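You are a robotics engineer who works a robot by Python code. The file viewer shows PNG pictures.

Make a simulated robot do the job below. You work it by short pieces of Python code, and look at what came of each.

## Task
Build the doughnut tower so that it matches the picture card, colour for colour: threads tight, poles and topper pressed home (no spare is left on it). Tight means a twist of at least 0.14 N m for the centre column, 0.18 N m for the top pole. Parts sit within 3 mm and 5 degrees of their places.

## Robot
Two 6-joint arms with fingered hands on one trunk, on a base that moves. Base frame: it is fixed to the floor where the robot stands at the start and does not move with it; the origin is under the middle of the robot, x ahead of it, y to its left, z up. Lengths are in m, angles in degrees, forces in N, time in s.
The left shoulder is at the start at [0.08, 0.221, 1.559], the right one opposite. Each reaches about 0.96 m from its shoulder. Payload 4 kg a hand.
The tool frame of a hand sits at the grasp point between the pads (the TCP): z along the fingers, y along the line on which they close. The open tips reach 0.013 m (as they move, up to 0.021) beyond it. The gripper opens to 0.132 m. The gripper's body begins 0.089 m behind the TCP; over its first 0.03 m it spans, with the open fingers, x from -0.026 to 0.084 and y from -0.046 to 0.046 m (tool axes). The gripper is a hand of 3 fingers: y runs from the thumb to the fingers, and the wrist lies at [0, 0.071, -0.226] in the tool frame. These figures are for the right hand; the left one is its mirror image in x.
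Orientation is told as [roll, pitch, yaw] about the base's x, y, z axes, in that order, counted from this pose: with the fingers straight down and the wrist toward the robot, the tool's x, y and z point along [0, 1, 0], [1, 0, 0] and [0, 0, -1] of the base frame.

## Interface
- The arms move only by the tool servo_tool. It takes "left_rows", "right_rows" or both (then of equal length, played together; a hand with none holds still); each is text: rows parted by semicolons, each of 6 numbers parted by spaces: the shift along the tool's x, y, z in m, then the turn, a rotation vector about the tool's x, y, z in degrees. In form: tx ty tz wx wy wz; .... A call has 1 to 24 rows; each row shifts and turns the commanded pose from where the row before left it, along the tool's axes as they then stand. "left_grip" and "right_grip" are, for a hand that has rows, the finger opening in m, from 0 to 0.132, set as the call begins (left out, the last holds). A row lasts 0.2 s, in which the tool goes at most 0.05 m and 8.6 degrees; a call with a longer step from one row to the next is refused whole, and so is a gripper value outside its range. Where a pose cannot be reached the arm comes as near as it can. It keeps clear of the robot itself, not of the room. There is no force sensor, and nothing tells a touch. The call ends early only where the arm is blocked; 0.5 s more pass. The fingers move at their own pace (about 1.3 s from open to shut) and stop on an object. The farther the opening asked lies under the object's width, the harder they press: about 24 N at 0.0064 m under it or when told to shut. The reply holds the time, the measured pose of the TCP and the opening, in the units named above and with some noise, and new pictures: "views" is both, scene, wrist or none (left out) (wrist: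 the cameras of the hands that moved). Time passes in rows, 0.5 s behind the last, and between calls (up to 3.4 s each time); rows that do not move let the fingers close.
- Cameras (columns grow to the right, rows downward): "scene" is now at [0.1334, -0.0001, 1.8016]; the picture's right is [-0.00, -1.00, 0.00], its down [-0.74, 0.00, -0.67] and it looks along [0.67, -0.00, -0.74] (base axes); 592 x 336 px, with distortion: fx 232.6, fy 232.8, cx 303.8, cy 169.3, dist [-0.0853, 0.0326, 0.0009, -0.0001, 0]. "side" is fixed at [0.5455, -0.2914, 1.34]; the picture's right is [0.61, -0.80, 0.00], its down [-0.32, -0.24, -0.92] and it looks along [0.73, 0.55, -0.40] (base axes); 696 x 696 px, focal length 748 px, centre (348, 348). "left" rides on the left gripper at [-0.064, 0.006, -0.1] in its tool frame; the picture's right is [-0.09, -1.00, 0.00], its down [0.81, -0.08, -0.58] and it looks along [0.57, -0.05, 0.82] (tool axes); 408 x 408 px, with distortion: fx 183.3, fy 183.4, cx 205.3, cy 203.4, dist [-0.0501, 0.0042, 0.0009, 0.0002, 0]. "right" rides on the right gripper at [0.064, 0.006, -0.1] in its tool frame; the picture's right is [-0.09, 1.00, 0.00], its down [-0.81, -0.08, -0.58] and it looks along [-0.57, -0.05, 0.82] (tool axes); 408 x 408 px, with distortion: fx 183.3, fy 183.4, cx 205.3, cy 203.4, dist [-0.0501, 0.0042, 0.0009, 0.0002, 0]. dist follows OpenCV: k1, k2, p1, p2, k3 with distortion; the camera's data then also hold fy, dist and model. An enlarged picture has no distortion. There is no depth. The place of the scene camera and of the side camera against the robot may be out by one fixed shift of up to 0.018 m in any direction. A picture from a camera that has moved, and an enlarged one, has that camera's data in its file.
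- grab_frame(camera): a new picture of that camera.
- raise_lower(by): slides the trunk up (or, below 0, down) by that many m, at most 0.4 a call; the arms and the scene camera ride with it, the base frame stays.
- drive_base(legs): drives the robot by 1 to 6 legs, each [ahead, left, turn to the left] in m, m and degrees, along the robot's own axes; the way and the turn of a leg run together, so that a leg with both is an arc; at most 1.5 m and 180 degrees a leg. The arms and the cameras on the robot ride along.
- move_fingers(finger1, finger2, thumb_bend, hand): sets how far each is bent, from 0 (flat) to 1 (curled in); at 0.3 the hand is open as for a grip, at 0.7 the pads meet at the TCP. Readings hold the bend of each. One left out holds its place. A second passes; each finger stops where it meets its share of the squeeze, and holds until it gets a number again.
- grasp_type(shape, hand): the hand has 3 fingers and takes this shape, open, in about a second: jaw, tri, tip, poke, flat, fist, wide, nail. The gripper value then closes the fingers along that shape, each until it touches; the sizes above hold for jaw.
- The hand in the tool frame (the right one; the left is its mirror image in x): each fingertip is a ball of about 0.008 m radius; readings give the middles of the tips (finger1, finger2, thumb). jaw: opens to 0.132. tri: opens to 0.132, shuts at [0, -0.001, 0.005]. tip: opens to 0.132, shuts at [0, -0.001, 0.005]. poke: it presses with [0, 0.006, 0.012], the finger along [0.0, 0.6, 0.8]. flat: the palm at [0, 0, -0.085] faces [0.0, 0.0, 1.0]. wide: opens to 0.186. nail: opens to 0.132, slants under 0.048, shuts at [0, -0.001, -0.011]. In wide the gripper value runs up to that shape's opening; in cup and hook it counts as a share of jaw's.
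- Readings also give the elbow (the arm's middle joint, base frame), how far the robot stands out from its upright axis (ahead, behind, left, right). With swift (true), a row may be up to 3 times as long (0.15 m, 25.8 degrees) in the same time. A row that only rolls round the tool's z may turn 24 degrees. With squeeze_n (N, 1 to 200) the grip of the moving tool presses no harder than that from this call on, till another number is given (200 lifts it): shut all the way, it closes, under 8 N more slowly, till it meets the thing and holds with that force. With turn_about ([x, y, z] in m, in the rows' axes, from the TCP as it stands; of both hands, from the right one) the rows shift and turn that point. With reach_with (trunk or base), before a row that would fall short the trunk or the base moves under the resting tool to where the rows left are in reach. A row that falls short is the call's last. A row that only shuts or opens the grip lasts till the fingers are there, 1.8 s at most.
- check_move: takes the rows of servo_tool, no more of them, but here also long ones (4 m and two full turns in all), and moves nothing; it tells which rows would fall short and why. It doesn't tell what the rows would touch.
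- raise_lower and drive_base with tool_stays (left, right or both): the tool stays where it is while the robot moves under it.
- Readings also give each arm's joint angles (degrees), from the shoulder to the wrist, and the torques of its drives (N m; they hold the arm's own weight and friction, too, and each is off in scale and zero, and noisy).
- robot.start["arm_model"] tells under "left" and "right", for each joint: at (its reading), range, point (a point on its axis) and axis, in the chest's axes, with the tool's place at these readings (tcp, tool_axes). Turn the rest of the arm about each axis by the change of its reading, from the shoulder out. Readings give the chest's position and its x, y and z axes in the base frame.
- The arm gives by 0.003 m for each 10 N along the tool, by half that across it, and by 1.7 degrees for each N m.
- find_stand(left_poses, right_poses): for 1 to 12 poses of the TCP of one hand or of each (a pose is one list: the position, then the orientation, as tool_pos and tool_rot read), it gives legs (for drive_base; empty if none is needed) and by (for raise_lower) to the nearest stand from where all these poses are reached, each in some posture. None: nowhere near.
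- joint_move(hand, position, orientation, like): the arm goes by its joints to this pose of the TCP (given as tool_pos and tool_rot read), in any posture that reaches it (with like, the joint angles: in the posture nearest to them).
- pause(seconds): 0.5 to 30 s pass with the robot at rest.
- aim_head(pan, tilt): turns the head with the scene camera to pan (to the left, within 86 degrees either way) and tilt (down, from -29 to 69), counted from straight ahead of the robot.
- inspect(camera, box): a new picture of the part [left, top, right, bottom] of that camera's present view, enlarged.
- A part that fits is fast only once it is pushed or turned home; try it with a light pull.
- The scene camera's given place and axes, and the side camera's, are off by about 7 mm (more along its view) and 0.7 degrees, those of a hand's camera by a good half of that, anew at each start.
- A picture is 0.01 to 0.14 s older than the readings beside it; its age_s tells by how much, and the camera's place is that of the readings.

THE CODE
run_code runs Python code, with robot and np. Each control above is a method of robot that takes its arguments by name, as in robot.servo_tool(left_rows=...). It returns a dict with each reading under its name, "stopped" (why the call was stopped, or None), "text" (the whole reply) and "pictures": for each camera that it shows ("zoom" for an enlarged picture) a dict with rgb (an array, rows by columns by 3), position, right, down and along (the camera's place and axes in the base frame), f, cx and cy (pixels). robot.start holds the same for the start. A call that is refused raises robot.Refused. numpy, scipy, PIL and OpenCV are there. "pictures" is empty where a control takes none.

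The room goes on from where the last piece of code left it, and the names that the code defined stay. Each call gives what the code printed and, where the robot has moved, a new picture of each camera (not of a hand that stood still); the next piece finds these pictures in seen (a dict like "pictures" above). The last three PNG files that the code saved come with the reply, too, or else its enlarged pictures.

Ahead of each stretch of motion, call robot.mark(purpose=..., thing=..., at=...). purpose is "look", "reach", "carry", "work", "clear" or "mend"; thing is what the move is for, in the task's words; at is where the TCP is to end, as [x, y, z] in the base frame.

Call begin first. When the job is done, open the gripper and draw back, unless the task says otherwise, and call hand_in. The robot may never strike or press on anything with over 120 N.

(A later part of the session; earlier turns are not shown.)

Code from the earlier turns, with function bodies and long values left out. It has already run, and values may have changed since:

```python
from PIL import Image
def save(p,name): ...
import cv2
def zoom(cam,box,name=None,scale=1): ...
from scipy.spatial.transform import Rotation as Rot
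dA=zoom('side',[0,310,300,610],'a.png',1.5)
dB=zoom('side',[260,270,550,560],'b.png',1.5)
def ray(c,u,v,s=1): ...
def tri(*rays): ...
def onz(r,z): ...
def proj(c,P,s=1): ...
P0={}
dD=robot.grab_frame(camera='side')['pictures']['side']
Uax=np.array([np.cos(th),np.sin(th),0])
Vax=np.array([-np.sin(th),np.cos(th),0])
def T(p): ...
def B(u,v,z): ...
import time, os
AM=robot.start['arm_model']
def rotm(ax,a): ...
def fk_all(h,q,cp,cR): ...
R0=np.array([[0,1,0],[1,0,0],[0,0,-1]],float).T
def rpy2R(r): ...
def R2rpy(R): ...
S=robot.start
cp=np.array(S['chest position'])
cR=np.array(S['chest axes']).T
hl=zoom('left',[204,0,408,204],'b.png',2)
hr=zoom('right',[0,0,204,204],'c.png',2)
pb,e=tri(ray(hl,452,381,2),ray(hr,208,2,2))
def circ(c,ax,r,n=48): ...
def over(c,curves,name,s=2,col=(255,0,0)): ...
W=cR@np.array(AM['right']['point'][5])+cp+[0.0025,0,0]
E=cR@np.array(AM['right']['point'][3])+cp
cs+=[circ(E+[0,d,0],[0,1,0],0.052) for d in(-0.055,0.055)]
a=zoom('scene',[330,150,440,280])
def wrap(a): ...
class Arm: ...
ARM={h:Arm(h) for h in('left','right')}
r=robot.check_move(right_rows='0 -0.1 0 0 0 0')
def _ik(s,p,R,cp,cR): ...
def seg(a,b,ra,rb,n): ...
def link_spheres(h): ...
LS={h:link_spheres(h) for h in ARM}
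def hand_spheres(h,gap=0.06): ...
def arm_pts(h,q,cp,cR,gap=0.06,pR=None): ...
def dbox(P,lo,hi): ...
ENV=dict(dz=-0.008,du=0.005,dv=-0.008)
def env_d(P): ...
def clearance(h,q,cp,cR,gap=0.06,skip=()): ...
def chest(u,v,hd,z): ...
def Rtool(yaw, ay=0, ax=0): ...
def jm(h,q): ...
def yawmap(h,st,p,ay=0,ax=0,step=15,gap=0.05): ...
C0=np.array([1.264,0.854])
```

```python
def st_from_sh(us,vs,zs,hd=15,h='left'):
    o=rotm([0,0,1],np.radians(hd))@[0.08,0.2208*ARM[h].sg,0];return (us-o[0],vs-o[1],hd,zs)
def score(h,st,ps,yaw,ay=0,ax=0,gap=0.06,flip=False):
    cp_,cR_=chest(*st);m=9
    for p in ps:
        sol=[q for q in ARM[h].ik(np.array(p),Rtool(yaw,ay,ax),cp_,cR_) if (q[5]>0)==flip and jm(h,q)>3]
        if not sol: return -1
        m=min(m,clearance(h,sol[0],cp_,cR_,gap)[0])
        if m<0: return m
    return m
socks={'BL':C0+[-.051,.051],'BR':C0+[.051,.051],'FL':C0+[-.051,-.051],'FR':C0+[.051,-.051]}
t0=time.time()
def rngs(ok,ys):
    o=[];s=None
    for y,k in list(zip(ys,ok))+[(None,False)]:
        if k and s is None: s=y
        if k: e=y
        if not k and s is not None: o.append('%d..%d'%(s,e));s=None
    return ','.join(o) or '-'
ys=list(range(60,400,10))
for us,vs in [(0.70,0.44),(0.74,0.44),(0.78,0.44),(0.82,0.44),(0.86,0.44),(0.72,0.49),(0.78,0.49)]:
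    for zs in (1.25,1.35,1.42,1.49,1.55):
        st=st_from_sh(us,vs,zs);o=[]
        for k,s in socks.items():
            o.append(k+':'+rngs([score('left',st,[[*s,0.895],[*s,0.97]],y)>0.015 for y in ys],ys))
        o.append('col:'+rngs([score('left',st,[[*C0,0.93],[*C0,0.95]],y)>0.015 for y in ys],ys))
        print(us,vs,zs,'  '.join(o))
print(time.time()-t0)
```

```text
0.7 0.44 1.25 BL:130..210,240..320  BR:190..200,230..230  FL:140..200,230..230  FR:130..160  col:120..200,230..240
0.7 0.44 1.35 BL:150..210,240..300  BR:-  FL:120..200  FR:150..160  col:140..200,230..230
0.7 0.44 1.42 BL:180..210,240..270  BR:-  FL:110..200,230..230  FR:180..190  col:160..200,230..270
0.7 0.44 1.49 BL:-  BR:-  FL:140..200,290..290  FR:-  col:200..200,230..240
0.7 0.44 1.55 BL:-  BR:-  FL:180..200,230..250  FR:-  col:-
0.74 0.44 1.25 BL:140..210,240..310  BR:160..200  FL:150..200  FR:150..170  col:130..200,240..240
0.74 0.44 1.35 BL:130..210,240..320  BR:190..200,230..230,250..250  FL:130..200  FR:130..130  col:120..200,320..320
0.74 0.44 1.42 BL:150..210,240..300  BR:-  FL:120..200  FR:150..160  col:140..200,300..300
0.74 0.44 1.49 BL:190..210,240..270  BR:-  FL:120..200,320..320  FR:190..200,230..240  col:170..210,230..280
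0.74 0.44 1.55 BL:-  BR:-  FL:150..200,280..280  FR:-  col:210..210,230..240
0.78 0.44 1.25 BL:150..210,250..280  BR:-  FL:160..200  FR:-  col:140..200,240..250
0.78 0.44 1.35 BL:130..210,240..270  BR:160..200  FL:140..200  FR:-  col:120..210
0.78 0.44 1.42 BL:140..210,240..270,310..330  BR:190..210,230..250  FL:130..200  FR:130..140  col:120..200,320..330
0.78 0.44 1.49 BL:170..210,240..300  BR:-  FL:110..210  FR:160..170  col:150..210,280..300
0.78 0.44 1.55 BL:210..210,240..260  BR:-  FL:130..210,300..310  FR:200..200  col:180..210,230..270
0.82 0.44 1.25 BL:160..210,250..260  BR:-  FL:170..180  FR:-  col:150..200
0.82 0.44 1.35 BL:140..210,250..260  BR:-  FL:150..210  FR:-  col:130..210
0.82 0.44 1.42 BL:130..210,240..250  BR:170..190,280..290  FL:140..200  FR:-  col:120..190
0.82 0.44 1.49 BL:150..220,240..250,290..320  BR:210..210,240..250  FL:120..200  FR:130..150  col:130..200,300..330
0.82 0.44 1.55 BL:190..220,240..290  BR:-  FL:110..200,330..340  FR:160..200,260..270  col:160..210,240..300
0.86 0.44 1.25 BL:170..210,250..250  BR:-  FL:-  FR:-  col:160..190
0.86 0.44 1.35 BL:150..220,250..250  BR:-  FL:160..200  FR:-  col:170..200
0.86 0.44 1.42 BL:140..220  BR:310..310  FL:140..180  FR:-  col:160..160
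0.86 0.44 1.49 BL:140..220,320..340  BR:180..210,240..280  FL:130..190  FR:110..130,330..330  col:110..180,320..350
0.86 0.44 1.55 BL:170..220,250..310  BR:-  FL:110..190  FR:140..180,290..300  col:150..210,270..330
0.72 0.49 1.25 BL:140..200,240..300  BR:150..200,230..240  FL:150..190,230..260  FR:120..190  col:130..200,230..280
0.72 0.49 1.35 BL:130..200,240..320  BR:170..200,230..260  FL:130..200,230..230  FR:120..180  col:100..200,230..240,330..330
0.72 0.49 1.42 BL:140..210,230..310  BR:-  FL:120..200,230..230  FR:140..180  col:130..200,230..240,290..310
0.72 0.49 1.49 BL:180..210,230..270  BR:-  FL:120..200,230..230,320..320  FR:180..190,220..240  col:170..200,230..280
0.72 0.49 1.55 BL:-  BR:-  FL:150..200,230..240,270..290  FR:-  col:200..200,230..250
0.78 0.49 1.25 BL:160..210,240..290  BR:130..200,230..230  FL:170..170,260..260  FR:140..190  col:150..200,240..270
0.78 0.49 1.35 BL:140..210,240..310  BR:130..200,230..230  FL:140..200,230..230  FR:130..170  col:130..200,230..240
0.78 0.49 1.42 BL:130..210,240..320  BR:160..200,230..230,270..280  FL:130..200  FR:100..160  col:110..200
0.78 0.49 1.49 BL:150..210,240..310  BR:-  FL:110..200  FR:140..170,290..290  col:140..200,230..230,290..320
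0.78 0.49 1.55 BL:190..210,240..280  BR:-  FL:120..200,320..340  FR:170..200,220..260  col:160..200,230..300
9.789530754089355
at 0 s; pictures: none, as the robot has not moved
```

```python
def sweep(h,st,ps,ay,ax,flip,gap,cl=0.012,step=5,y0=0):
    cp_,cR_=chest(*st);best=(0,None);start=None;prev=None
    for yaw in range(y0,y0+420,step):
        ok=True;q0=None
        for p in ps:
            sol=[q for q in ARM[h].ik(np.array(p),Rtool(yaw,ay,ax),cp_,cR_) if (q[5]>0)==flip and jm(h,q)>3 and abs(q[5])>12]
            if not sol or clearance(h,sol[0],cp_,cR_,gap)[0]<cl: ok=False;break
            if q0 is None:q0=sol[0]
        if ok and prev is not None and np.abs(q0-prev).max()>60: start=None
        if ok:
            if start is None:start=yaw
            if yaw-start>best[0]:best=(yaw-start,start)
            prev=q0
        else: start=None;prev=None
    return best
t0=time.time()
for us,vs,zs in [(0.74,0.47,1.25),(0.74,0.47,1.35),(0.74,0.47,1.45),(0.74,0.47,1.55),(0.82,0.44,1.55)]:
    st=st_from_sh(us,vs,zs,10)
    for nm,z in(('col',0.955),('nut',1.012)):
        for flip in(False,True):
            print(us,vs,zs,nm,flip,[(ay,)+sweep('left',st,[[*C0,z]],ay,0,flip,0.045) for ay in(-60,-45,-30,-15,0,15,30,45,60,80)])
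print(time.time()-t0)
a=zoom('scene',[255,175,360,290],'a.png',2.5)
print(Rtool(0,30)[:,2],Rtool(0,30)[:,0])
```

```text
0.74 0.47 1.25 col False [(-60, 20, 85), (-45, 40, 95), (-30, 80, 110), (-15, 85, 120), (0, 70, 130), (15, 75, 225), (30, 80, 225), (45, 50, 220), (60, 25, 220), (80, 5, 230)]
0.74 0.47 1.25 col True [(-60, 20, 85), (-45, 40, 95), (-30, 45, 110), (-15, 50, 120), (0, 55, 130), (15, 85, 125), (30, 45, 185), (45, 35, 210), (60, 25, 220), (80, 10, 225)]
0.74 0.47 1.25 nut False [(-60, 25, 90), (-45, 65, 100), (-30, 65, 115), (-15, 0, None), (0, 0, None), (15, 0, None), (30, 75, 220), (45, 80, 215), (60, 35, 220), (80, 15, 225)]
0.74 0.47 1.25 nut True [(-60, 25, 90), (-45, 50, 100), (-30, 40, 115), (-15, 0, None), (0, 0, None), (15, 0, None), (30, 45, 185), (45, 35, 210), (60, 35, 220), (80, 15, 225)]
0.74 0.47 1.35 col False [(-60, 80, 80), (-45, 80, 85), (-30, 80, 95), (-15, 95, 105), (0, 95, 110), (15, 55, 145), (30, 65, 230), (45, 65, 230), (60, 65, 235), (80, 60, 250)]
0.74 0.47 1.35 col True [(-60, 70, 80), (-45, 65, 85), (-30, 65, 95), (-15, 65, 105), (0, 75, 110), (15, 65, 145), (30, 50, 180), (45, 40, 205), (60, 35, 220), (80, 45, 225)]
0.74 0.47 1.35 nut False [(-60, 65, 85), (-45, 65, 90), (-30, 65, 105), (-15, 0, None), (0, 0, None), (15, 0, None), (30, 60, 225), (45, 65, 225), (60, 60, 230), (80, 65, 235)]
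0.74 0.47 1.35 nut True [(-60, 65, 85), (-45, 60, 90), (-30, 50, 105), (-15, 0, None), (0, 0, None), (15, 0, None), (30, 50, 180), (45, 35, 210), (60, 35, 220), (80, 40, 225)]
0.74 0.47 1.45 col False [(-60, 75, 80), (-45, 80, 80), (-30, 85, 85), (-15, 90, 100), (0, 70, 135), (15, 40, 230), (30, 50, 235), (45, 50, 240), (60, 45, 250), (80, 30, 235)]
0.74 0.47 1.45 col True [(-60, 60, 95), (-45, 75, 80), (-30, 75, 85), (-15, 70, 100), (0, 55, 135), (15, 35, 175), (30, 35, 200), (45, 40, 210), (60, 40, 220), (80, 30, 235)]
0.74 0.47 1.45 nut False [(-60, 70, 80), (-45, 80, 80), (-30, 90, 85), (-15, 0, None), (0, 0, None), (15, 0, None), (30, 65, 230), (45, 55, 235), (60, 50, 240), (80, 15, 280)]
0.74 0.47 1.45 nut True [(-60, 70, 80), (-45, 75, 80), (-30, 75, 85), (-15, 0, None), (0, 0, None), (15, 0, None), (30, 35, 195), (45, 40, 205), (60, 40, 220), (80, 40, 225)]
0.74 0.47 1.55 col False [(-60, 50, 105), (-45, 55, 100), (-30, 80, 110), (-15, 65, 135), (0, 50, 225), (15, 85, 230), (30, 95, 240), (45, 40, 250), (60, 15, 280), (80, 20, 280)]
0.74 0.47 1.55 col True [(-60, 35, 120), (-45, 55, 100), (-30, 55, 110), (-15, 40, 135), (0, 40, 235), (15, 60, 255), (30, 65, 270), (45, 20, 235), (60, 15, 245), (80, 35, 265)]
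0.74 0.47 1.55 nut False [(-60, 55, 95), (-45, 95, 95), (-30, 85, 110), (-15, 0, None), (0, 0, None), (15, 0, None), (30, 115, 235), (45, 75, 245), (60, 35, 255), (80, 20, 245)]
0.74 0.47 1.55 nut True [(-60, 45, 105), (-45, 60, 95), (-30, 50, 110), (-15, 0, None), (0, 0, None), (15, 0, None), (30, 80, 270), (45, 45, 275), (60, 30, 235), (80, 20, 245)]
0.82 0.44 1.55 col False [(-60, 55, 95), (-45, 55, 95), (-30, 65, 100), (-15, 90, 115), (0, 80, 235), (15, 110, 240), (30, 35, 245), (45, 25, 255), (60, 20, 235), (80, 20, 255)]
0.82 0.44 1.55 col True [(-60, 30, 120), (-45, 50, 100), (-30, 65, 100), (-15, 65, 115), (0, 70, 245), (15, 85, 265), (30, 30, 215), (45, 35, 225), (60, 35, 235), (80, 45, 255)]
0.82 0.44 1.55 nut False [(-60, 55, 90), (-45, 70, 90), (-30, 110, 95), (-15, 0, None), (0, 0, None), (15, 0, None), (30, 135, 240), (45, 45, 250), (60, 25, 260), (80, 35, 240)]
0.82 0.44 1.55 nut True [(-60, 40, 105), (-45, 70, 90), (-30, 75, 95), (-15, 0, None), (0, 0, None), (15, 0, None), (30, 90, 280), (45, 35, 220), (60, 40, 230), (80, 35, 240)]
18.163663148880005
[ 0.     0.5   -0.866] [0.    0.866 0.5  ]
at 0 s; pictures: a.png
```

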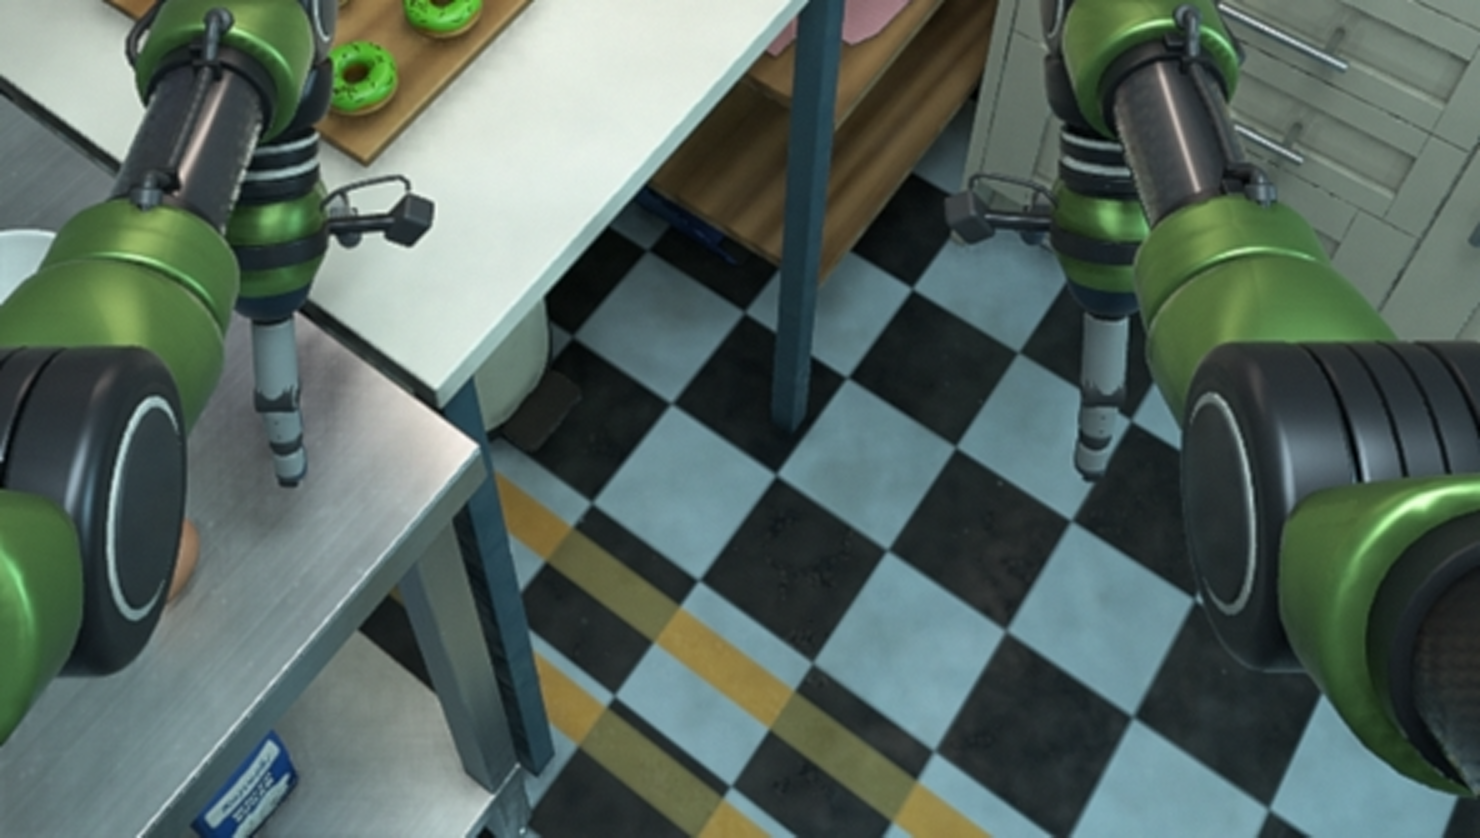

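```python
Dpx={'pinkA':(dA,408,447),'whiteA':(dA,637,444),'chocA':(dA,863,347),'greenB':(dA,475,595),'pinkB':(dA,858,551),'greenC':(dA,292,803),'greenD':(dA,624,750),
'whiteB':(dB,201,633),'pinkC':(dB,447,593),'chocB':(dB,656,535),'pinkD':(dB,253,781),'whiteC':(dB,544,761),'chocC':(dB,760,684)}
D0={k:T(onz(ray(c,u,v,1.5),0.889))+[0.005,-0.008,-0.008] for k,(c,u,v) in Dpx.items()}
for k,v in D0.items(): print(k,v)
def base_clear(u0,v0,hd):
    obs=[(0.915+a,0.495+b) for a in(-0.015,0.02) for b in(-0.005,0.03)]+[(0.455+a,0.50+b) for a in(-0.02,0.015) for b in(-0.01,0.03)]+[(0.39,0.44),(0.36,0.44)]
    obs+=[(u,0.50) for u in np.arange(0.93,1.3,0.02)]+[(1.19,v) for v in np.arange(-0.3,0.5,0.02)]+[(0.6,0.7)]
    P=(np.array(obs)-[u0,v0])@rotm([0,0,1],np.radians(hd))[:2,:2]
    d=np.stack([np.maximum(P[:,0]-0.125,-0.17-P[:,0]),np.abs(P[:,1])-0.14],1)
    return (np.linalg.norm(np.maximum(d,0),axis=1)-0.12).min()
def vmax(u0,hd):
    v=0.0
    if base_clear(u0,v,hd)<0.02: return None
    while base_clear(u0,v+0.005,hd)>=0.02 and v<0.4: v+=0.005
    return v
def window(h,st,ps,side,cl=0.012):
    cp_,cR_=chest(*st);sh=cp_+cR_@ARM[h].sh;hd=np.degrees(np.arctan2(ps[0][1]-sh[1],ps[0][0]-sh[0]));n=0
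    for r in range(45,190,12):
        ok=True
        for p in ps:
            sol=[q for q in ARM[h].ik(np.array(p),Rtool(hd+side*r),cp_,cR_) if q[5]<0 and jm(h,q)>3 and q[6]*SG[h]*side>0]
            if not sol or clearance(h,sol[0],cp_,cR_,0.065)[0]<cl: ok=False;break
        n+=ok
    return n
SG={}
for h in ARM:
    q=[q for q in ARM[h].ik(np.array([0.5,0.22*ARM[h].sg,1.0]),Rtool(90),cp,cR) if q[5]<0][0];print(h,q);SG[h]=np.sign(q[6])
for h,hds in(('left',(0,15,30,45)),('right',(90,105,120,135))):
    for hd in hds:
        print(h,hd,[(u0,)+tuple(np.round((chest(u0,vmax(u0,hd),hd,0)[0]+chest(u0,0,hd,0)[1]@ARM[h].sh)[:2],3).tolist()) for u0 in (0.62,0.66,0.70,0.74,0.78,0.82,0.86) if vmax(u0,hd) is not None])
```

```text
pinkA [0.6124 0.8604 0.881 ]
whiteA [0.6857 0.8373 0.881 ]
chocA [0.7724 0.8799 0.881 ]
greenB [0.6266 0.7621 0.881 ]
pinkB [0.7427 0.748  0.881 ]
greenC [0.5716 0.6755 0.881 ]
greenD [0.6598 0.6696 0.881 ]
whiteB [0.8281 0.7685 0.881 ]
pinkC [0.9119 0.7663 0.881 ]
chocB [0.9939 0.7793 0.881 ]
pinkD [0.8186 0.6842 0.881 ]
whiteC [0.9031 0.666  0.881 ]
chocC [0.9833 0.683  0.881 ]
left [   9.4683    6.9337    0.       95.2962   41.1591 -105.4069   90.7812]
right [  -9.6922    6.9884    0.       95.2368  -41.1592 -105.5517  -90.6132]
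left 0 [(0.62, 0.7, 0.391), (0.66, 0.74, 0.421), (0.7, 0.78, 0.441), (0.74, 0.82, 0.431), (0.78, 0.86, 0.426), (0.82, 0.9, 0.426), (0.86, 0.94, 0.426)]
left 15 [(0.62, 0.641, 0.444), (0.66, 0.681, 0.459), (0.7, 0.721, 0.474), (0.74, 0.761, 0.434), (0.78, 0.801, 0.419), (0.82, 0.841, 0.414), (0.86, 0.881, 0.414)]
left 30 [(0.62, 0.579, 0.476), (0.66, 0.619, 0.501), (0.7, 0.659, 0.526), (0.74, 0.699, 0.466), (0.78, 0.739, 0.421), (0.82, 0.779, 0.401), (0.86, 0.819, 0.396)]
left 45 [(0.62, 0.521, 0.453), (0.66, 0.561, 0.493), (0.7, 0.601, 0.528), (0.74, 0.641, 0.488), (0.78, 0.681, 0.448), (0.82, 0.721, 0.408), (0.86, 0.761, 0.383)]
right 90 [(0.62, 0.841, 0.285), (0.66, 0.881, 0.31), (0.7, 0.921, 0.315), (0.74, 0.961, 0.305), (0.78, 1.001, 0.3), (0.82, 1.041, 0.3), (0.86, 1.081, 0.3)]
right 105 [(0.62, 0.812, 0.365), (0.66, 0.852, 0.395), (0.7, 0.892, 0.365), (0.74, 0.932, 0.34), (0.78, 0.972, 0.325), (0.82, 1.012, 0.325), (0.86, 1.052, 0.33)]
right 120 [(0.62, 0.771, 0.445), (0.66, 0.811, 0.47), (0.7, 0.851, 0.455), (0.74, 0.891, 0.395), (0.78, 0.931, 0.365), (0.82, 0.971, 0.35)]
right 135 [(0.62, 0.719, 0.478), (0.66, 0.759, 0.518), (0.7, 0.799, 0.503), (0.74, 0.839, 0.463), (0.78, 0.879, 0.423), (0.82, 0.919, 0.393)]
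at 0 s; pictures: none, as the robot has not moved
```

```python
off=np.array([0.005,-0.008,-0.008])
TG={k:[[*s,0.895],[*s,0.97]] for k,s in socks.items()}
for k in('pole1','pole4'): p=T(P0[k])+off;TG[k]=[[p[0],p[1],0.925],[p[0],p[1],0.965]]
for k in('greenB','greenD','whiteA','pinkB','whiteB','pinkC','chocA','chocB'): p=D0[k];TG[k]=[[p[0],p[1],0.89],[p[0],p[1],0.95]]
def table(h,u0,v0,hd,sides=(1,-1),zs=(1.28,1.35,1.42,1.49,1.56)):
    print(h,u0,round(v0,3),hd,'   '+' '.join('%6s'%k for k in TG))
    for z in zs:
        print('%22.2f'%z,' '.join('%6s'%'/'.join(str(window(h,(u0,v0,hd,z),ps,s)) for s in sides) for ps in TG.values()))
t0=time.time()
for h,u0,hd in[('left',0.70,5),('left',0.70,15),('left',0.74,15),('left',0.78,25),('left',0.82,30),('left',0.86,45),('right',0.66,105),('right',0.70,120),('right',0.74,120),('right',0.86,105)]:
    table(h,u0,vmax(u0,hd),hd)
print(time.time()-t0)
```

```text
left 0.7 0.23 5        BL     BR     FL     FR  pole1  pole4 greenB greenD whiteA  pinkB whiteB  pinkC  chocA  chocB
                  1.28    6/6    6/0    5/1    4/0    0/3    2/2    0/0    0/0    0/0    0/0    0/0    0/0    0/0    0/0
                  1.35    8/8    4/0    6/0    3/0    0/4    5/5    0/3    0/0    3/5    2/2    4/4    4/4    5/5    5/5
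                  1.42    7/8    2/2    7/0    3/0    0/6    6/6    0/5    0/5    3/6    6/6    6/6    6/6    6/6    6/6
                  1.49    4/5    0/0    9/0    3/1    0/7    7/7    0/6    0/6    3/7    7/7    7/7    7/7    7/7    7/7
                  1.56    0/0    0/0    6/3    0/0    0/8    9/9    0/7    0/7    3/9    8/8    8/8    8/8    9/9    9/9
left 0.7 0.24 15        BL     BR     FL     FR  pole1  pole4 greenB greenD whiteA  pinkB whiteB  pinkC  chocA  chocB
                  1.28    7/7    4/2    6/2    8/0    2/2    1/1    0/0    0/0    0/0    0/0    0/0    0/0    0/0    0/0
                  1.35    8/8    3/3    7/1    6/0    5/5    5/5    2/3    0/0    5/5    0/0    4/4    4/4    5/5    5/5
                  1.42    6/6    0/0    8/1    4/0    6/6    6/6    3/6    0/2    6/6    6/6    6/6    6/6    6/6    6/6
                  1.49    3/4    0/0    8/2    2/2    8/8    7/7    3/7    1/7    7/7    7/7    7/7    7/7    7/7    7/7
                  1.56    0/0    0/0    5/5    0/0    9/9    9/9    3/8    1/8    8/8    8/8    8/8    8/8    9/9    9/9
left 0.74 0.2 15        BL     BR     FL     FR  pole1  pole4 greenB greenD whiteA  pinkB whiteB  pinkC  chocA  chocB
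                  1.28    7/6    5/0    5/0    0/0    4/4    4/4    0/0    0/0    0/0    0/0    0/0    0/0    0/0    0/0
                  1.35    8/5    3/0    6/0    1/0    5/6    5/5    2/4    0/0    5/5    4/4    4/4    5/5    5/5    5/5
                  1.42    6/7    0/0    8/0    2/0    5/7    6/6    2/6    1/6    6/6    6/6    6/6    6/6    6/6    6/6
                  1.49    3/4    0/0    9/1    2/1    6/8    8/8    2/7    1/7    7/7    7/7    7/7    7/7    8/8    7/7
                  1.56    0/0    0/0    6/2    0/0    7/9    9/9    2/8    1/8    9/9    8/8    8/8    8/8    9/9    9/9
left 0.78 0.185 25        BL     BR     FL     FR  pole1  pole4 greenB greenD whiteA  pinkB whiteB  pinkC  chocA  chocB
                  1.28    7/5    3/0    6/0    0/0    5/5    4/4    0/0    0/0    0/0    0/0    0/0    0/0    1/1    0/0
                  1.35    8/4    2/0    7/0    1/0    6/6    5/5    5/5    0/0    5/5    4/4    4/4    5/5    5/5    5/5
                  1.42    6/6    0/0    8/0    1/0    7/7    7/7    6/6    6/6    6/6    6/6    6/6    6/6    6/6    6/6
                  1.49    3/3    0/0    8/1    2/1    8/8    8/8    7/7    7/7    7/7    7/7    7/7    7/7    8/8    7/7
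                  1.56    0/0    0/0    5/2    0/0    9/8  10/10    8/8    8/8    9/9    8/8    8/8    8/8    9/9    9/9
left 0.82 0.17 30        BL     BR     FL     FR  pole1  pole4 greenB greenD whiteA  pinkB whiteB  pinkC  chocA  chocB
                  1.28    7/3    0/0    5/0    0/0    5/5    4/4    0/0    0/0    0/0    0/0    0/0    0/0    3/3    0/0
                  1.35    8/3    2/1    7/0    0/0    6/6    6/6    5/5    2/2    5/5    4/4    5/5    5/5    5/5    5/5
                  1.42    6/3    0/0    8/0    1/0    7/7    7/7    6/6    6/6    6/6    6/6    6/6    6/6    7/7    6/6
                  1.49    3/3    0/0    8/0    2/1    9/9    8/8    7/7    7/7    8/8    7/7    7/7    7/7    8/8    7/7
                  1.56    0/0    0/0    5/1    0/0    8/7    9/9    9/9    8/8    9/9    8/8    8/8    9/9  10/10    9/9
left 0.86 0.17 45        BL     BR     FL     FR  pole1  pole4 greenB greenD whiteA  pinkB whiteB  pinkC  chocA  chocB
                  1.28    7/3    1/0    6/0    0/0    5/5    5/5    0/0    0/0    1/1    0/0    0/0    0/0    4/4    1/1
                  1.35    6/2    0/0    7/0    1/0    6/6    6/6    5/5    3/3    5/5    5/5    5/5    5/5    6/6    5/5
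                  1.42    4/4    0/0    8/0    1/0    7/7    7/7    6/6    6/6    6/6    6/6    6/6    6/6    7/7    6/6
                  1.49    0/0    0/0    7/1    0/0    9/9    8/8    7/7    7/7    8/8    7/7    7/7    7/7    8/8    8/8
                  1.56    0/0    0/0    3/3    0/0    7/6    9/8    9/9    8/8    9/9    8/8    9/9    9/9  10/10    9/9
right 0.66 0.26 105        BL     BR     FL     FR  pole1  pole4 greenB greenD whiteA  pinkB whiteB  pinkC  chocA  chocB
                  1.28    2/0    0/0    0/0    0/0    4/3    0/0    0/0    0/0    2/2    0/0    0/0    0/0    4/4    0/0
                  1.35    6/1    0/0    2/0    0/0    7/5    6/6    5/5    4/4    5/5    5/5    5/5    5/5    6/6    5/5
                  1.42    5/1    1/0    5/0    0/0    8/5    7/6    6/6    6/6    7/7    6/6    6/6    6/6    7/7    6/6
                  1.49    5/3    0/0    6/0    2/1    9/5    8/6    7/7    7/7    8/8    7/7    7/7    7/7    8/8    7/7
                  1.56    2/2    0/0    6/2    3/3    6/5    9/6    9/9    8/8    9/9    8/8    8/8    8/8   10/9    9/9
right 0.7 0.275 120        BL     BR     FL     FR  pole1  pole4 greenB greenD whiteA  pinkB whiteB  pinkC  chocA  chocB
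                  1.28    0/0    0/0    0/0    0/0    0/0    0/0    0/0    0/0    0/0    0/0    0/0    0/0    0/0    0/0
                  1.35    5/3    0/0    0/0    0/0    6/5    4/4    5/5    1/1    5/5    4/4    4/4    4/4    5/5    4/4
                  1.42    5/3    0/1    7/0    0/0    7/5    6/6    6/6    6/6    6/6    6/6    6/6    6/6    6/6    6/6
                  1.49    5/4    4/3    8/0    2/1    8/5    8/6    7/7    7/7    7/7    7/7    7/7    7/7    7/7    7/7
                  1.56    5/6    0/0    9/1    5/2    9/5    9/6    8/8    8/8    9/9    8/8    8/8    8/8    9/9    8/8
right 0.74 0.215 120        BL     BR     FL     FR  pole1  pole4 greenB greenD whiteA  pinkB whiteB  pinkC  chocA  chocB
                  1.28    1/0    0/0    0/0    0/0    6/5    0/0    0/0    0/0    4/4    0/0    0/0    0/0    4/4    0/0
                  1.35    5/0    0/0    0/0    0/0    7/5    6/6    5/5    4/4    6/6    5/5    5/5    5/5    6/6    5/5
                  1.42    6/0    0/0    2/0    0/0    9/5    7/6    6/6    6/6    7/7    6/6    6/6    6/6    7/7    6/6
                  1.49    6/2    3/2    3/0    2/1    8/5    9/5    8/8    7/7    8/8    7/7    7/7    7/7    8/8    7/7
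                  1.56    4/4    0/0    7/3    3/1    5/4    9/5    9/9    8/8  10/10    8/8    8/8    8/8   10/9    9/9
right 0.86 0.195 105        BL     BR     FL     FR  pole1  pole4 greenB greenD whiteA  pinkB whiteB  pinkC  chocA  chocB
                  1.28    0/0    0/0    0/0    0/0    3/3    8/5    6/6    5/5    6/6    5/5    4/4    4/2    6/6    4/0
                  1.35    0/0    0/0    0/0    0/0    0/0    7/5    7/7    6/6    8/8    6/6    6/6    5/5    7/7    5/2
                  1.42    0/0    0/0    0/0    0/0    0/0    5/5    9/9    7/7    8/8    7/7    7/7    6/6    9/8    6/2
                  1.49    1/2    2/2    0/0    0/0    0/0    3/3    7/7    8/8    6/6    8/8    8/8    8/8    6/6    8/2
                  1.56    5/5    2/2    1/0    4/2    0/0    0/0    4/4  10/10    2/2  10/10  10/10    9/9    3/3    9/2
55.58534049987793
at 0 s; pictures: none, as the robot has not moved
```

```python
h1=zoom('right',[250,0,408,158],'a.png',2)
h2=zoom('left',[100,0,300,200],'b.png',2)
zc=zoom('scene',[315,68,375,146])
A=B(1.083,0.6457,1.133);Bq=B(1.088,0.505,0.861)
w,hh=1400,1000
uu,tt=np.meshgrid(np.linspace(0,0.42,w),np.linspace(0,1,hh))
Pp=A+tt[...,None]*(Bq-A)+uu[...,None]*Uax
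zc=zoom('scene',[312,72,400,146])
uv=proj(zc,Pp.reshape(-1,3)).reshape(hh,w,2).astype(np.float32)-0.5
Image.fromarray(cv2.remap(zc['rgb'].astype(np.uint8),uv[...,0],uv[...,1],cv2.INTER_CUBIC)).save('c.png')
```

```text
at 0 s; pictures: a.png, b.png, c.png
```

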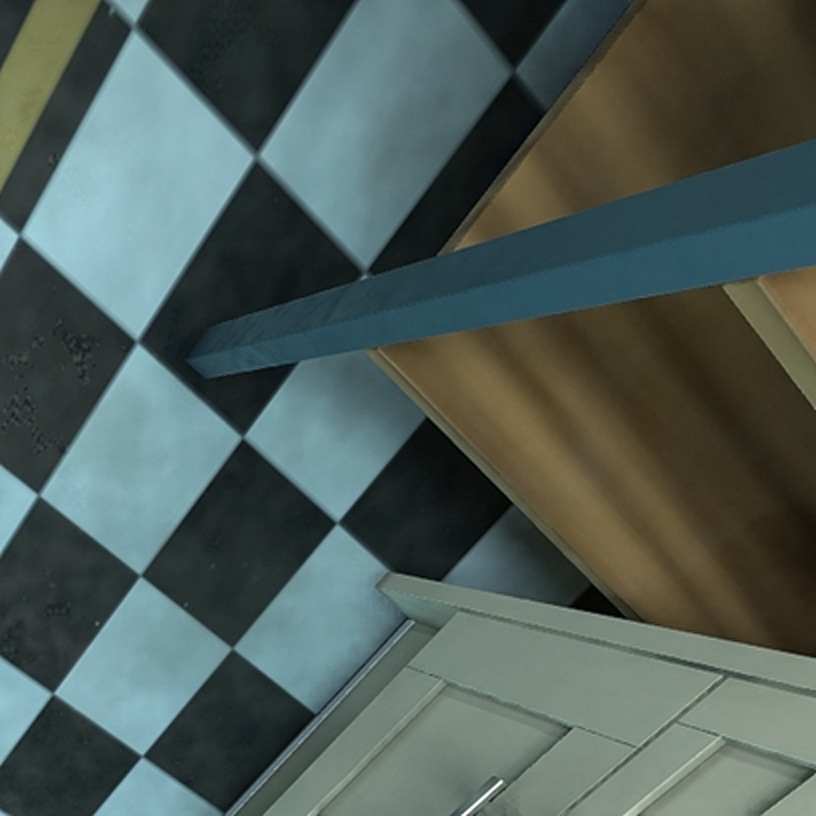

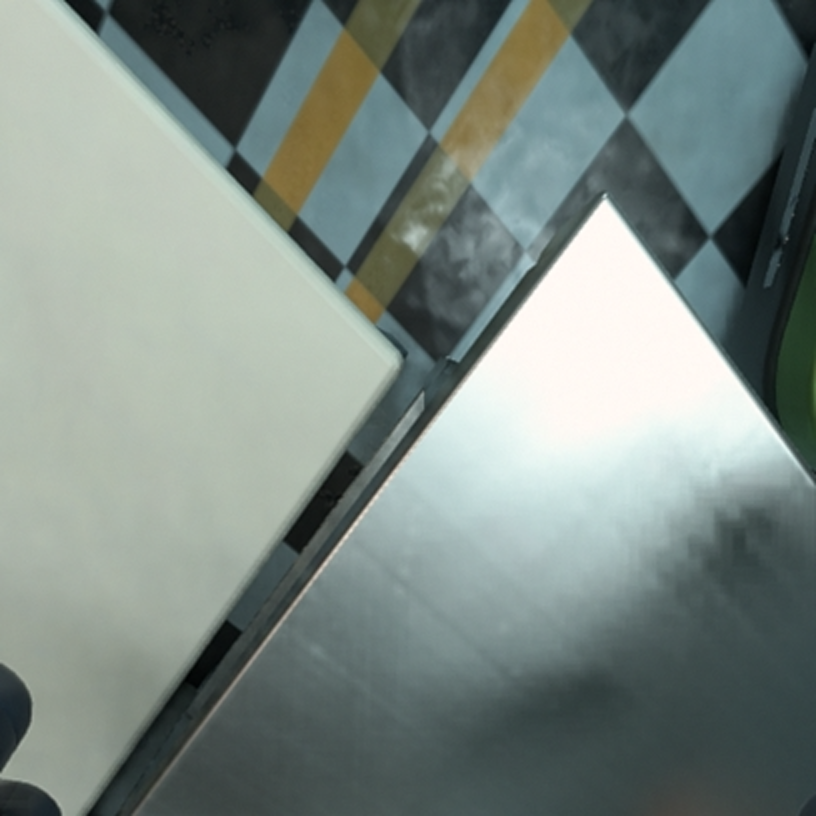

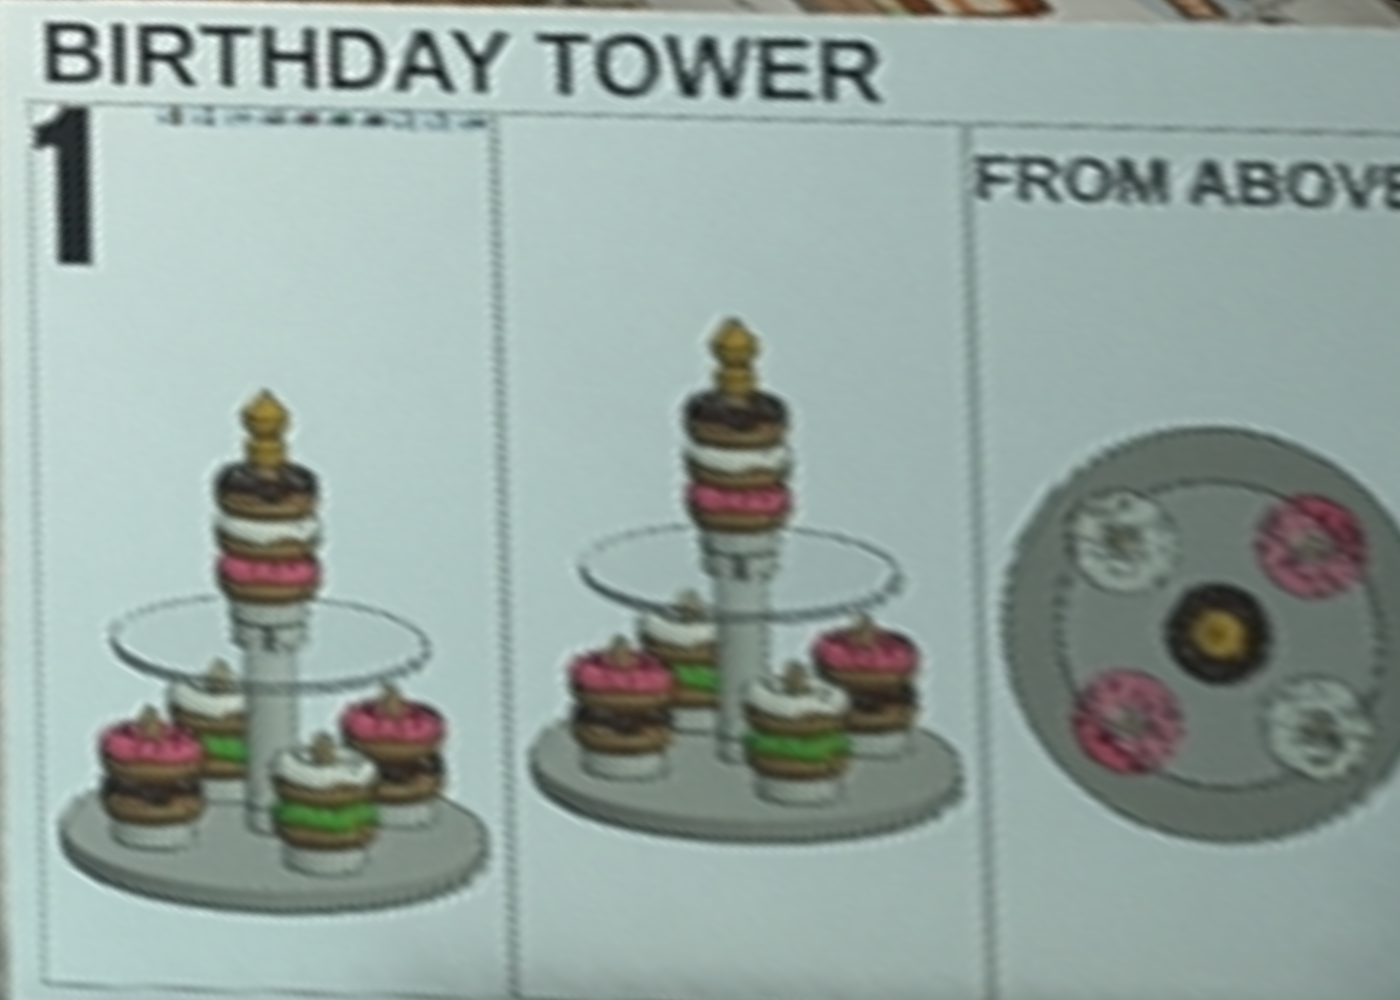

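```python
print('leg1 FL corner',T(onz(ray(h1,186,360,2),0)),T(onz(ray(h1,208,378,2),0)),T(onz(ray(h1,210,325,2),0)))
print('cab',T(onz(ray(h1,378,588,2),0)))
print('tiles',T(onz(ray(h1,137,343,2),0)),T(onz(ray(h1,243,437,2),0)),T(onz(ray(h1,142,576,2),0)))
print('scene tiles',T(onz(ray(a,778,470,2.5),0)),T(onz(ray(a,848,380,2.5),0)),T(onz(ray(a,888,549,2.5),0)),'leg',T(onz(ray(a,793,432,2.5),0)))
for nm,r1,r2 in(('tabFL',ray(h2,398,358,2),ray(a,438,392,2.5)),('steel',ray(h2,605,197,2),ray(a,477,445,2.5))):
    p,e=tri(r1,r2);print(nm,T(p),e,T(onz(r1,0.855)),T(onz(r1,0.86)))
for h,u0,v0,hd in[('left',0.70,0.24,20),('left',0.715,0.23,20),('left',0.73,0.215,20),('left',0.715,0.23,15)]:
    print(base_clear(u0,v0,hd));table(h,u0,v0,hd,zs=(1.33,1.37,1.41,1.45))
```

```text
leg1 FL corner [0.8917 0.4545 0.    ] [0.9214 0.4544 0.    ] [0.8933 0.4858 0.    ]
cab [1.2307 0.407  0.    ]
tiles [0.8395 0.4411 0.    ] [0.989  0.4359 0.    ] [0.9846 0.2873 0.    ]
scene tiles [0.8566 0.4799 0.    ] [ 0.9996  0.4707 -0.    ] [0.8459 0.3285 0.    ] leg [0.9062 0.4903 0.    ]
tabFL [0.4179 0.4718 0.8953] [np.float64(0.003812963367116788), np.float64(0.003812963367116872)] [0.4218 0.4708 0.855 ] [0.4217 0.4706 0.86  ]
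steel [0.4054 0.4332 0.8913] [np.float64(0.003138408981154267), np.float64(0.0031384089811542356)] [0.4057 0.4233 0.855 ] [0.406  0.4245 0.86  ]
0.0307937484581976
left 0.7 0.24 20        BL     BR     FL     FR  pole1  pole4 greenB greenD whiteA  pinkB whiteB  pinkC  chocA  chocB
                  1.33    8/8    2/2    7/1    5/0    5/5    4/4    1/1    0/0    4/4    0/0    4/4    4/4    4/4    5/5
                  1.37    7/7    0/0    7/1    4/0    5/5    5/5    5/5    0/0    5/5    3/3    5/5    5/5    5/5    5/5
                  1.41    5/6    0/0    8/2    3/0    6/6    6/6    5/5    0/0    6/6    5/5    6/6    6/6    6/6    6/6
                  1.45    4/4    0/0    8/2    2/0    7/7    7/7    6/6    6/6    6/6    6/6    6/6    6/6    7/7    7/7
0.02375300902429414
left 0.715 0.23 20        BL     BR     FL     FR  pole1  pole4 greenB greenD whiteA  pinkB whiteB  pinkC  chocA  chocB
                  1.33    8/8    2/2    6/1    5/0    5/5    5/5    2/2    0/0    4/4    0/0    4/4    4/4    4/4    4/4
                  1.37    7/7    0/0    7/1    5/0    6/6    5/5    5/5    0/0    5/5    4/4    5/5    5/5    5/5    5/5
                  1.41    6/6    0/0    8/1    2/0    6/6    6/6    6/6    0/1    6/6    5/5    6/6    6/6    6/6    6/6
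                  1.45    4/5    0/0    9/2    3/0    7/7    7/7    6/6    4/6    6/6    6/6    6/6    6/6    7/7    7/7
0.02220761507298427
left 0.73 0.215 20        BL     BR     FL     FR  pole1  pole4 greenB greenD whiteA  pinkB whiteB  pinkC  chocA  chocB
                  1.33    8/8    3/2    6/0    4/0    5/5    5/5    4/4    0/0    4/4    1/1    4/4    4/4    5/5    5/5
                  1.37    7/7    1/1    7/0    3/0    6/6    5/5    5/5    0/0    5/5    5/5    5/5    5/5    5/5    5/5
                  1.41    6/6    0/0    8/0    2/0    6/6    6/6    6/6    1/3    6/6    5/5    6/6    6/6    6/6    6/6
                  1.45    4/5    0/0    9/0    2/0    7/7    7/7    6/6    3/6    7/7    6/6    6/6    6/6    7/7    7/7
0.01652882107794368
left 0.715 0.23 15        BL     BR     FL     FR  pole1  pole4 greenB greenD whiteA  pinkB whiteB  pinkC  chocA  chocB
                  1.33    8/8    4/2    6/1    6/0    5/5    5/5    1/3    0/0    4/4    0/0    3/3    4/4    4/4    4/4
                  1.37    8/8    2/3    7/0    4/0    6/6    5/5    2/5    0/0    5/5    4/4    5/5    5/5    5/5    5/5
                  1.41    7/7    0/0    7/1    4/0    6/6    6/6    2/6    0/2    6/6    5/5    6/6    6/6    6/6    6/6
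                  1.45    5/6    0/0    8/1    2/0    7/7    7/7    2/6    1/6    6/6    6/6    6/6    6/6    7/7    7/7
at 0 s; pictures: none, as the robot has not moved
```

```python
def gray(c): return cv2.cvtColor(np.asarray(c['rgb']).astype(np.uint8),cv2.COLOR_RGB2GRAY).astype(np.float32)
def xcorners(c,sig=2.5,thr=0.25,rad=7):
    g=gray(c);b=cv2.GaussianBlur(g,(0,0),sig)
    gxx=cv2.Sobel(b,cv2.CV_32F,2,0);gyy=cv2.Sobel(b,cv2.CV_32F,0,2);gxy=cv2.Sobel(b,cv2.CV_32F,1,1)
    s=gxy**2-gxx*gyy;mx=cv2.dilate(s,np.ones((11,11)))
    ys_,xs_=np.nonzero((s==mx)&(s>thr*s.max()));pts=np.stack([xs_,ys_],1).astype(np.float32)
    pts=cv2.cornerSubPix(g,pts[:,None].copy(),(4,4),(-1,-1),(3,50,0.01))[:,0];o=[]
    t=np.linspace(0,2*np.pi,32,endpoint=False)
    for p in pts:
        if min(p[0],p[1],g.shape[1]-p[0],g.shape[0]-p[1])<rad+2: continue
        v=cv2.remap(g,(p[0]+rad*np.cos(t)).astype(np.float32)[None],(p[1]+rad*np.sin(t)).astype(np.float32)[None],cv2.INTER_LINEAR)[0]
        if np.std(v)>22 and np.corrcoef(v,np.roll(v,16))[0,1]>0.93: o.append(p+0.5)
    return np.array(o)
FV=[('right',zoom('right',[100,0,330,230])),('right',zoom('right',[0,100,200,300])),('right',h1),('left',zoom('left',[110,0,310,200])),('left',zoom('left',[270,100,408,238])),('scene',zoom('scene',[260,195,400,336])),('scene',a)]
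FO=[]
for n,c in FV:
    pts=xcorners(c,thr=0.1);G=np.array([T(onz(ray(c,*p),0))[:2] for p in pts]).reshape(-1,2)
    g=(G-[0.8395,0.4411]-([0.012,0.03] if n=='scene' else [0,0]))@rotm([0,0,1],np.radians(-2.3))[:2,:2]/0.15
    print(n,len(pts));print(np.round(g,2).tolist()[:14]);FO.append((n,c,pts,g))
```

```text
right 36
[[-3.99, -0.98], [0.0, 1.0], [-2.99, -0.98], [-1.0, 0.01], [0.0, 0.01], [-1.0, -0.98], [1.0, 0.0], [-0.0, -0.99], [-3.0, -2.98], [2.0, 0.0], [1.0, -0.99], [-0.0, -1.98], [-3.0, -3.97], [2.0, -0.99]]
right 43
[[-3.0, -3.98], [-4.01, -4.97], [-7.01, -6.97], [-5.01, -5.97], [-3.0, -4.98], [-1.01, -3.98], [-6.01, -6.97], [-7.01, -7.97], [-5.01, -6.97], [-3.01, -5.98], [-1.01, -4.98], [-6.01, -7.98], [-4.01, -6.98], [-7.01, -8.98]]
right 12
[[-1.0, 1.0], [1.0, 2.0], [0.0, 1.0], [-1.0, 0.01], [0.0, 0.01], [1.0, 0.0], [-0.0, -0.99], [2.0, 0.0], [1.0, -0.99], [1.99, -0.99], [1.0, -1.99], [1.99, -1.99]]
left 5
[[-1.99, -0.91], [-0.98, 0.09], [-3.99, -1.91], [-1.99, 0.09], [-3.03, 0.71]]
left 14
[[-6.99, -1.91], [-9.2, -3.83], [-7.99, -1.91], [-9.2, -2.84], [-10.2, -2.84], [-9.21, -1.84], [-11.19, -2.83], [-10.21, -1.84], [-12.19, -2.83], [-11.2, -1.84], [-13.18, -2.83], [-12.2, -1.84], [-13.19, -1.84], [-14.18, -1.84]]
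scene 23
[[2.0, 0.05], [1.0, 1.05], [2.0, -0.95], [1.0, 0.05], [-0.01, 1.05], [1.0, -0.96], [-0.01, 0.05], [-1.01, 1.05], [0.99, -1.96], [-0.01, -0.96], [-1.01, 0.04], [-0.01, -1.96], [-1.01, -0.96], [-0.01, -2.97]]
scene 17
[[2.0, 0.05], [1.0, 1.06], [2.0, -0.95], [1.0, 0.05], [-0.01, 1.05], [2.0, -1.95], [1.0, -0.95], [-0.01, 0.05], [-1.01, 1.05], [0.99, -1.96], [-0.01, -0.96], [-1.01, 0.04], [-0.01, -1.96], [-1.01, -0.96]]
at 0 s; pictures: 035_zoom.png, 036_zoom.png, 037_zoom.png
```

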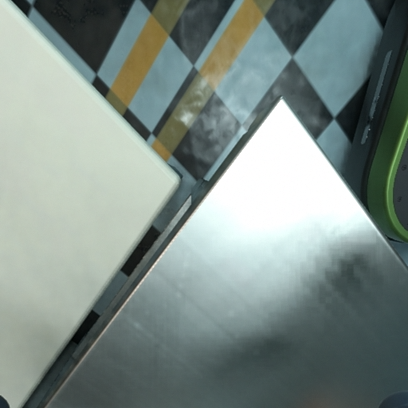

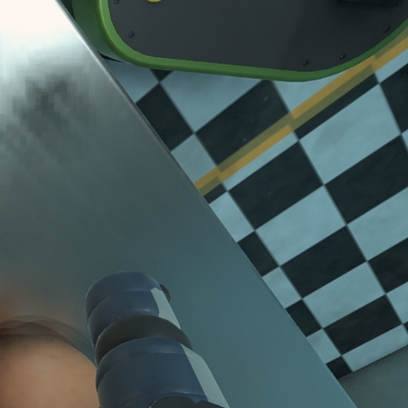

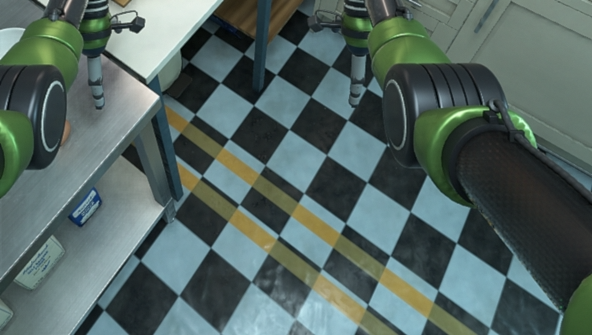

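```python
def adj(c,d):
    # d: shift and turn in the camera's own axes
    Rc=np.stack([c['right'],c['down'],c['along']],1).astype(float);u,_,vt=np.linalg.svd(Rc);Rc=u@vt
    Rn=Rc@Rot.from_rotvec(d[3:6]).as_matrix();o=dict(c);o['position']=np.array(c['position'])+Rc@d[:3];o['right'],o['down'],o['along']=Rn.T;return o
tl=zoom('scene',[232,222,262,252],'a.png',2);trr=zoom('scene',[345,222,375,252],'b.png',2)
tips={h:np.array(S[h+'_tool_pos'])+np.array(S[h+'_fingertips'])@rpy2R(S[h+'_tool_rot']).T for h in ARM}
print(proj(tl,tips['left'],2),proj(trr,tips['right'],2),tl['f'])
fl=zoom('left',[40,130,360,450-42]);over(fl,[circ(p,p-fl['position'],0.008) for p in tips['left']],'c.png',3)
```

```text
[[ 783.9019 -222.6591]
 [ 663.8084 -223.3873]
 [ 604.4649  479.4191]] [[ 411.4288 -233.0328]
 [ 529.9232 -228.5378]
 [ 593.583   476.203 ]] 2502.9
at 0 s; pictures: a.png, b.png, c.png
```

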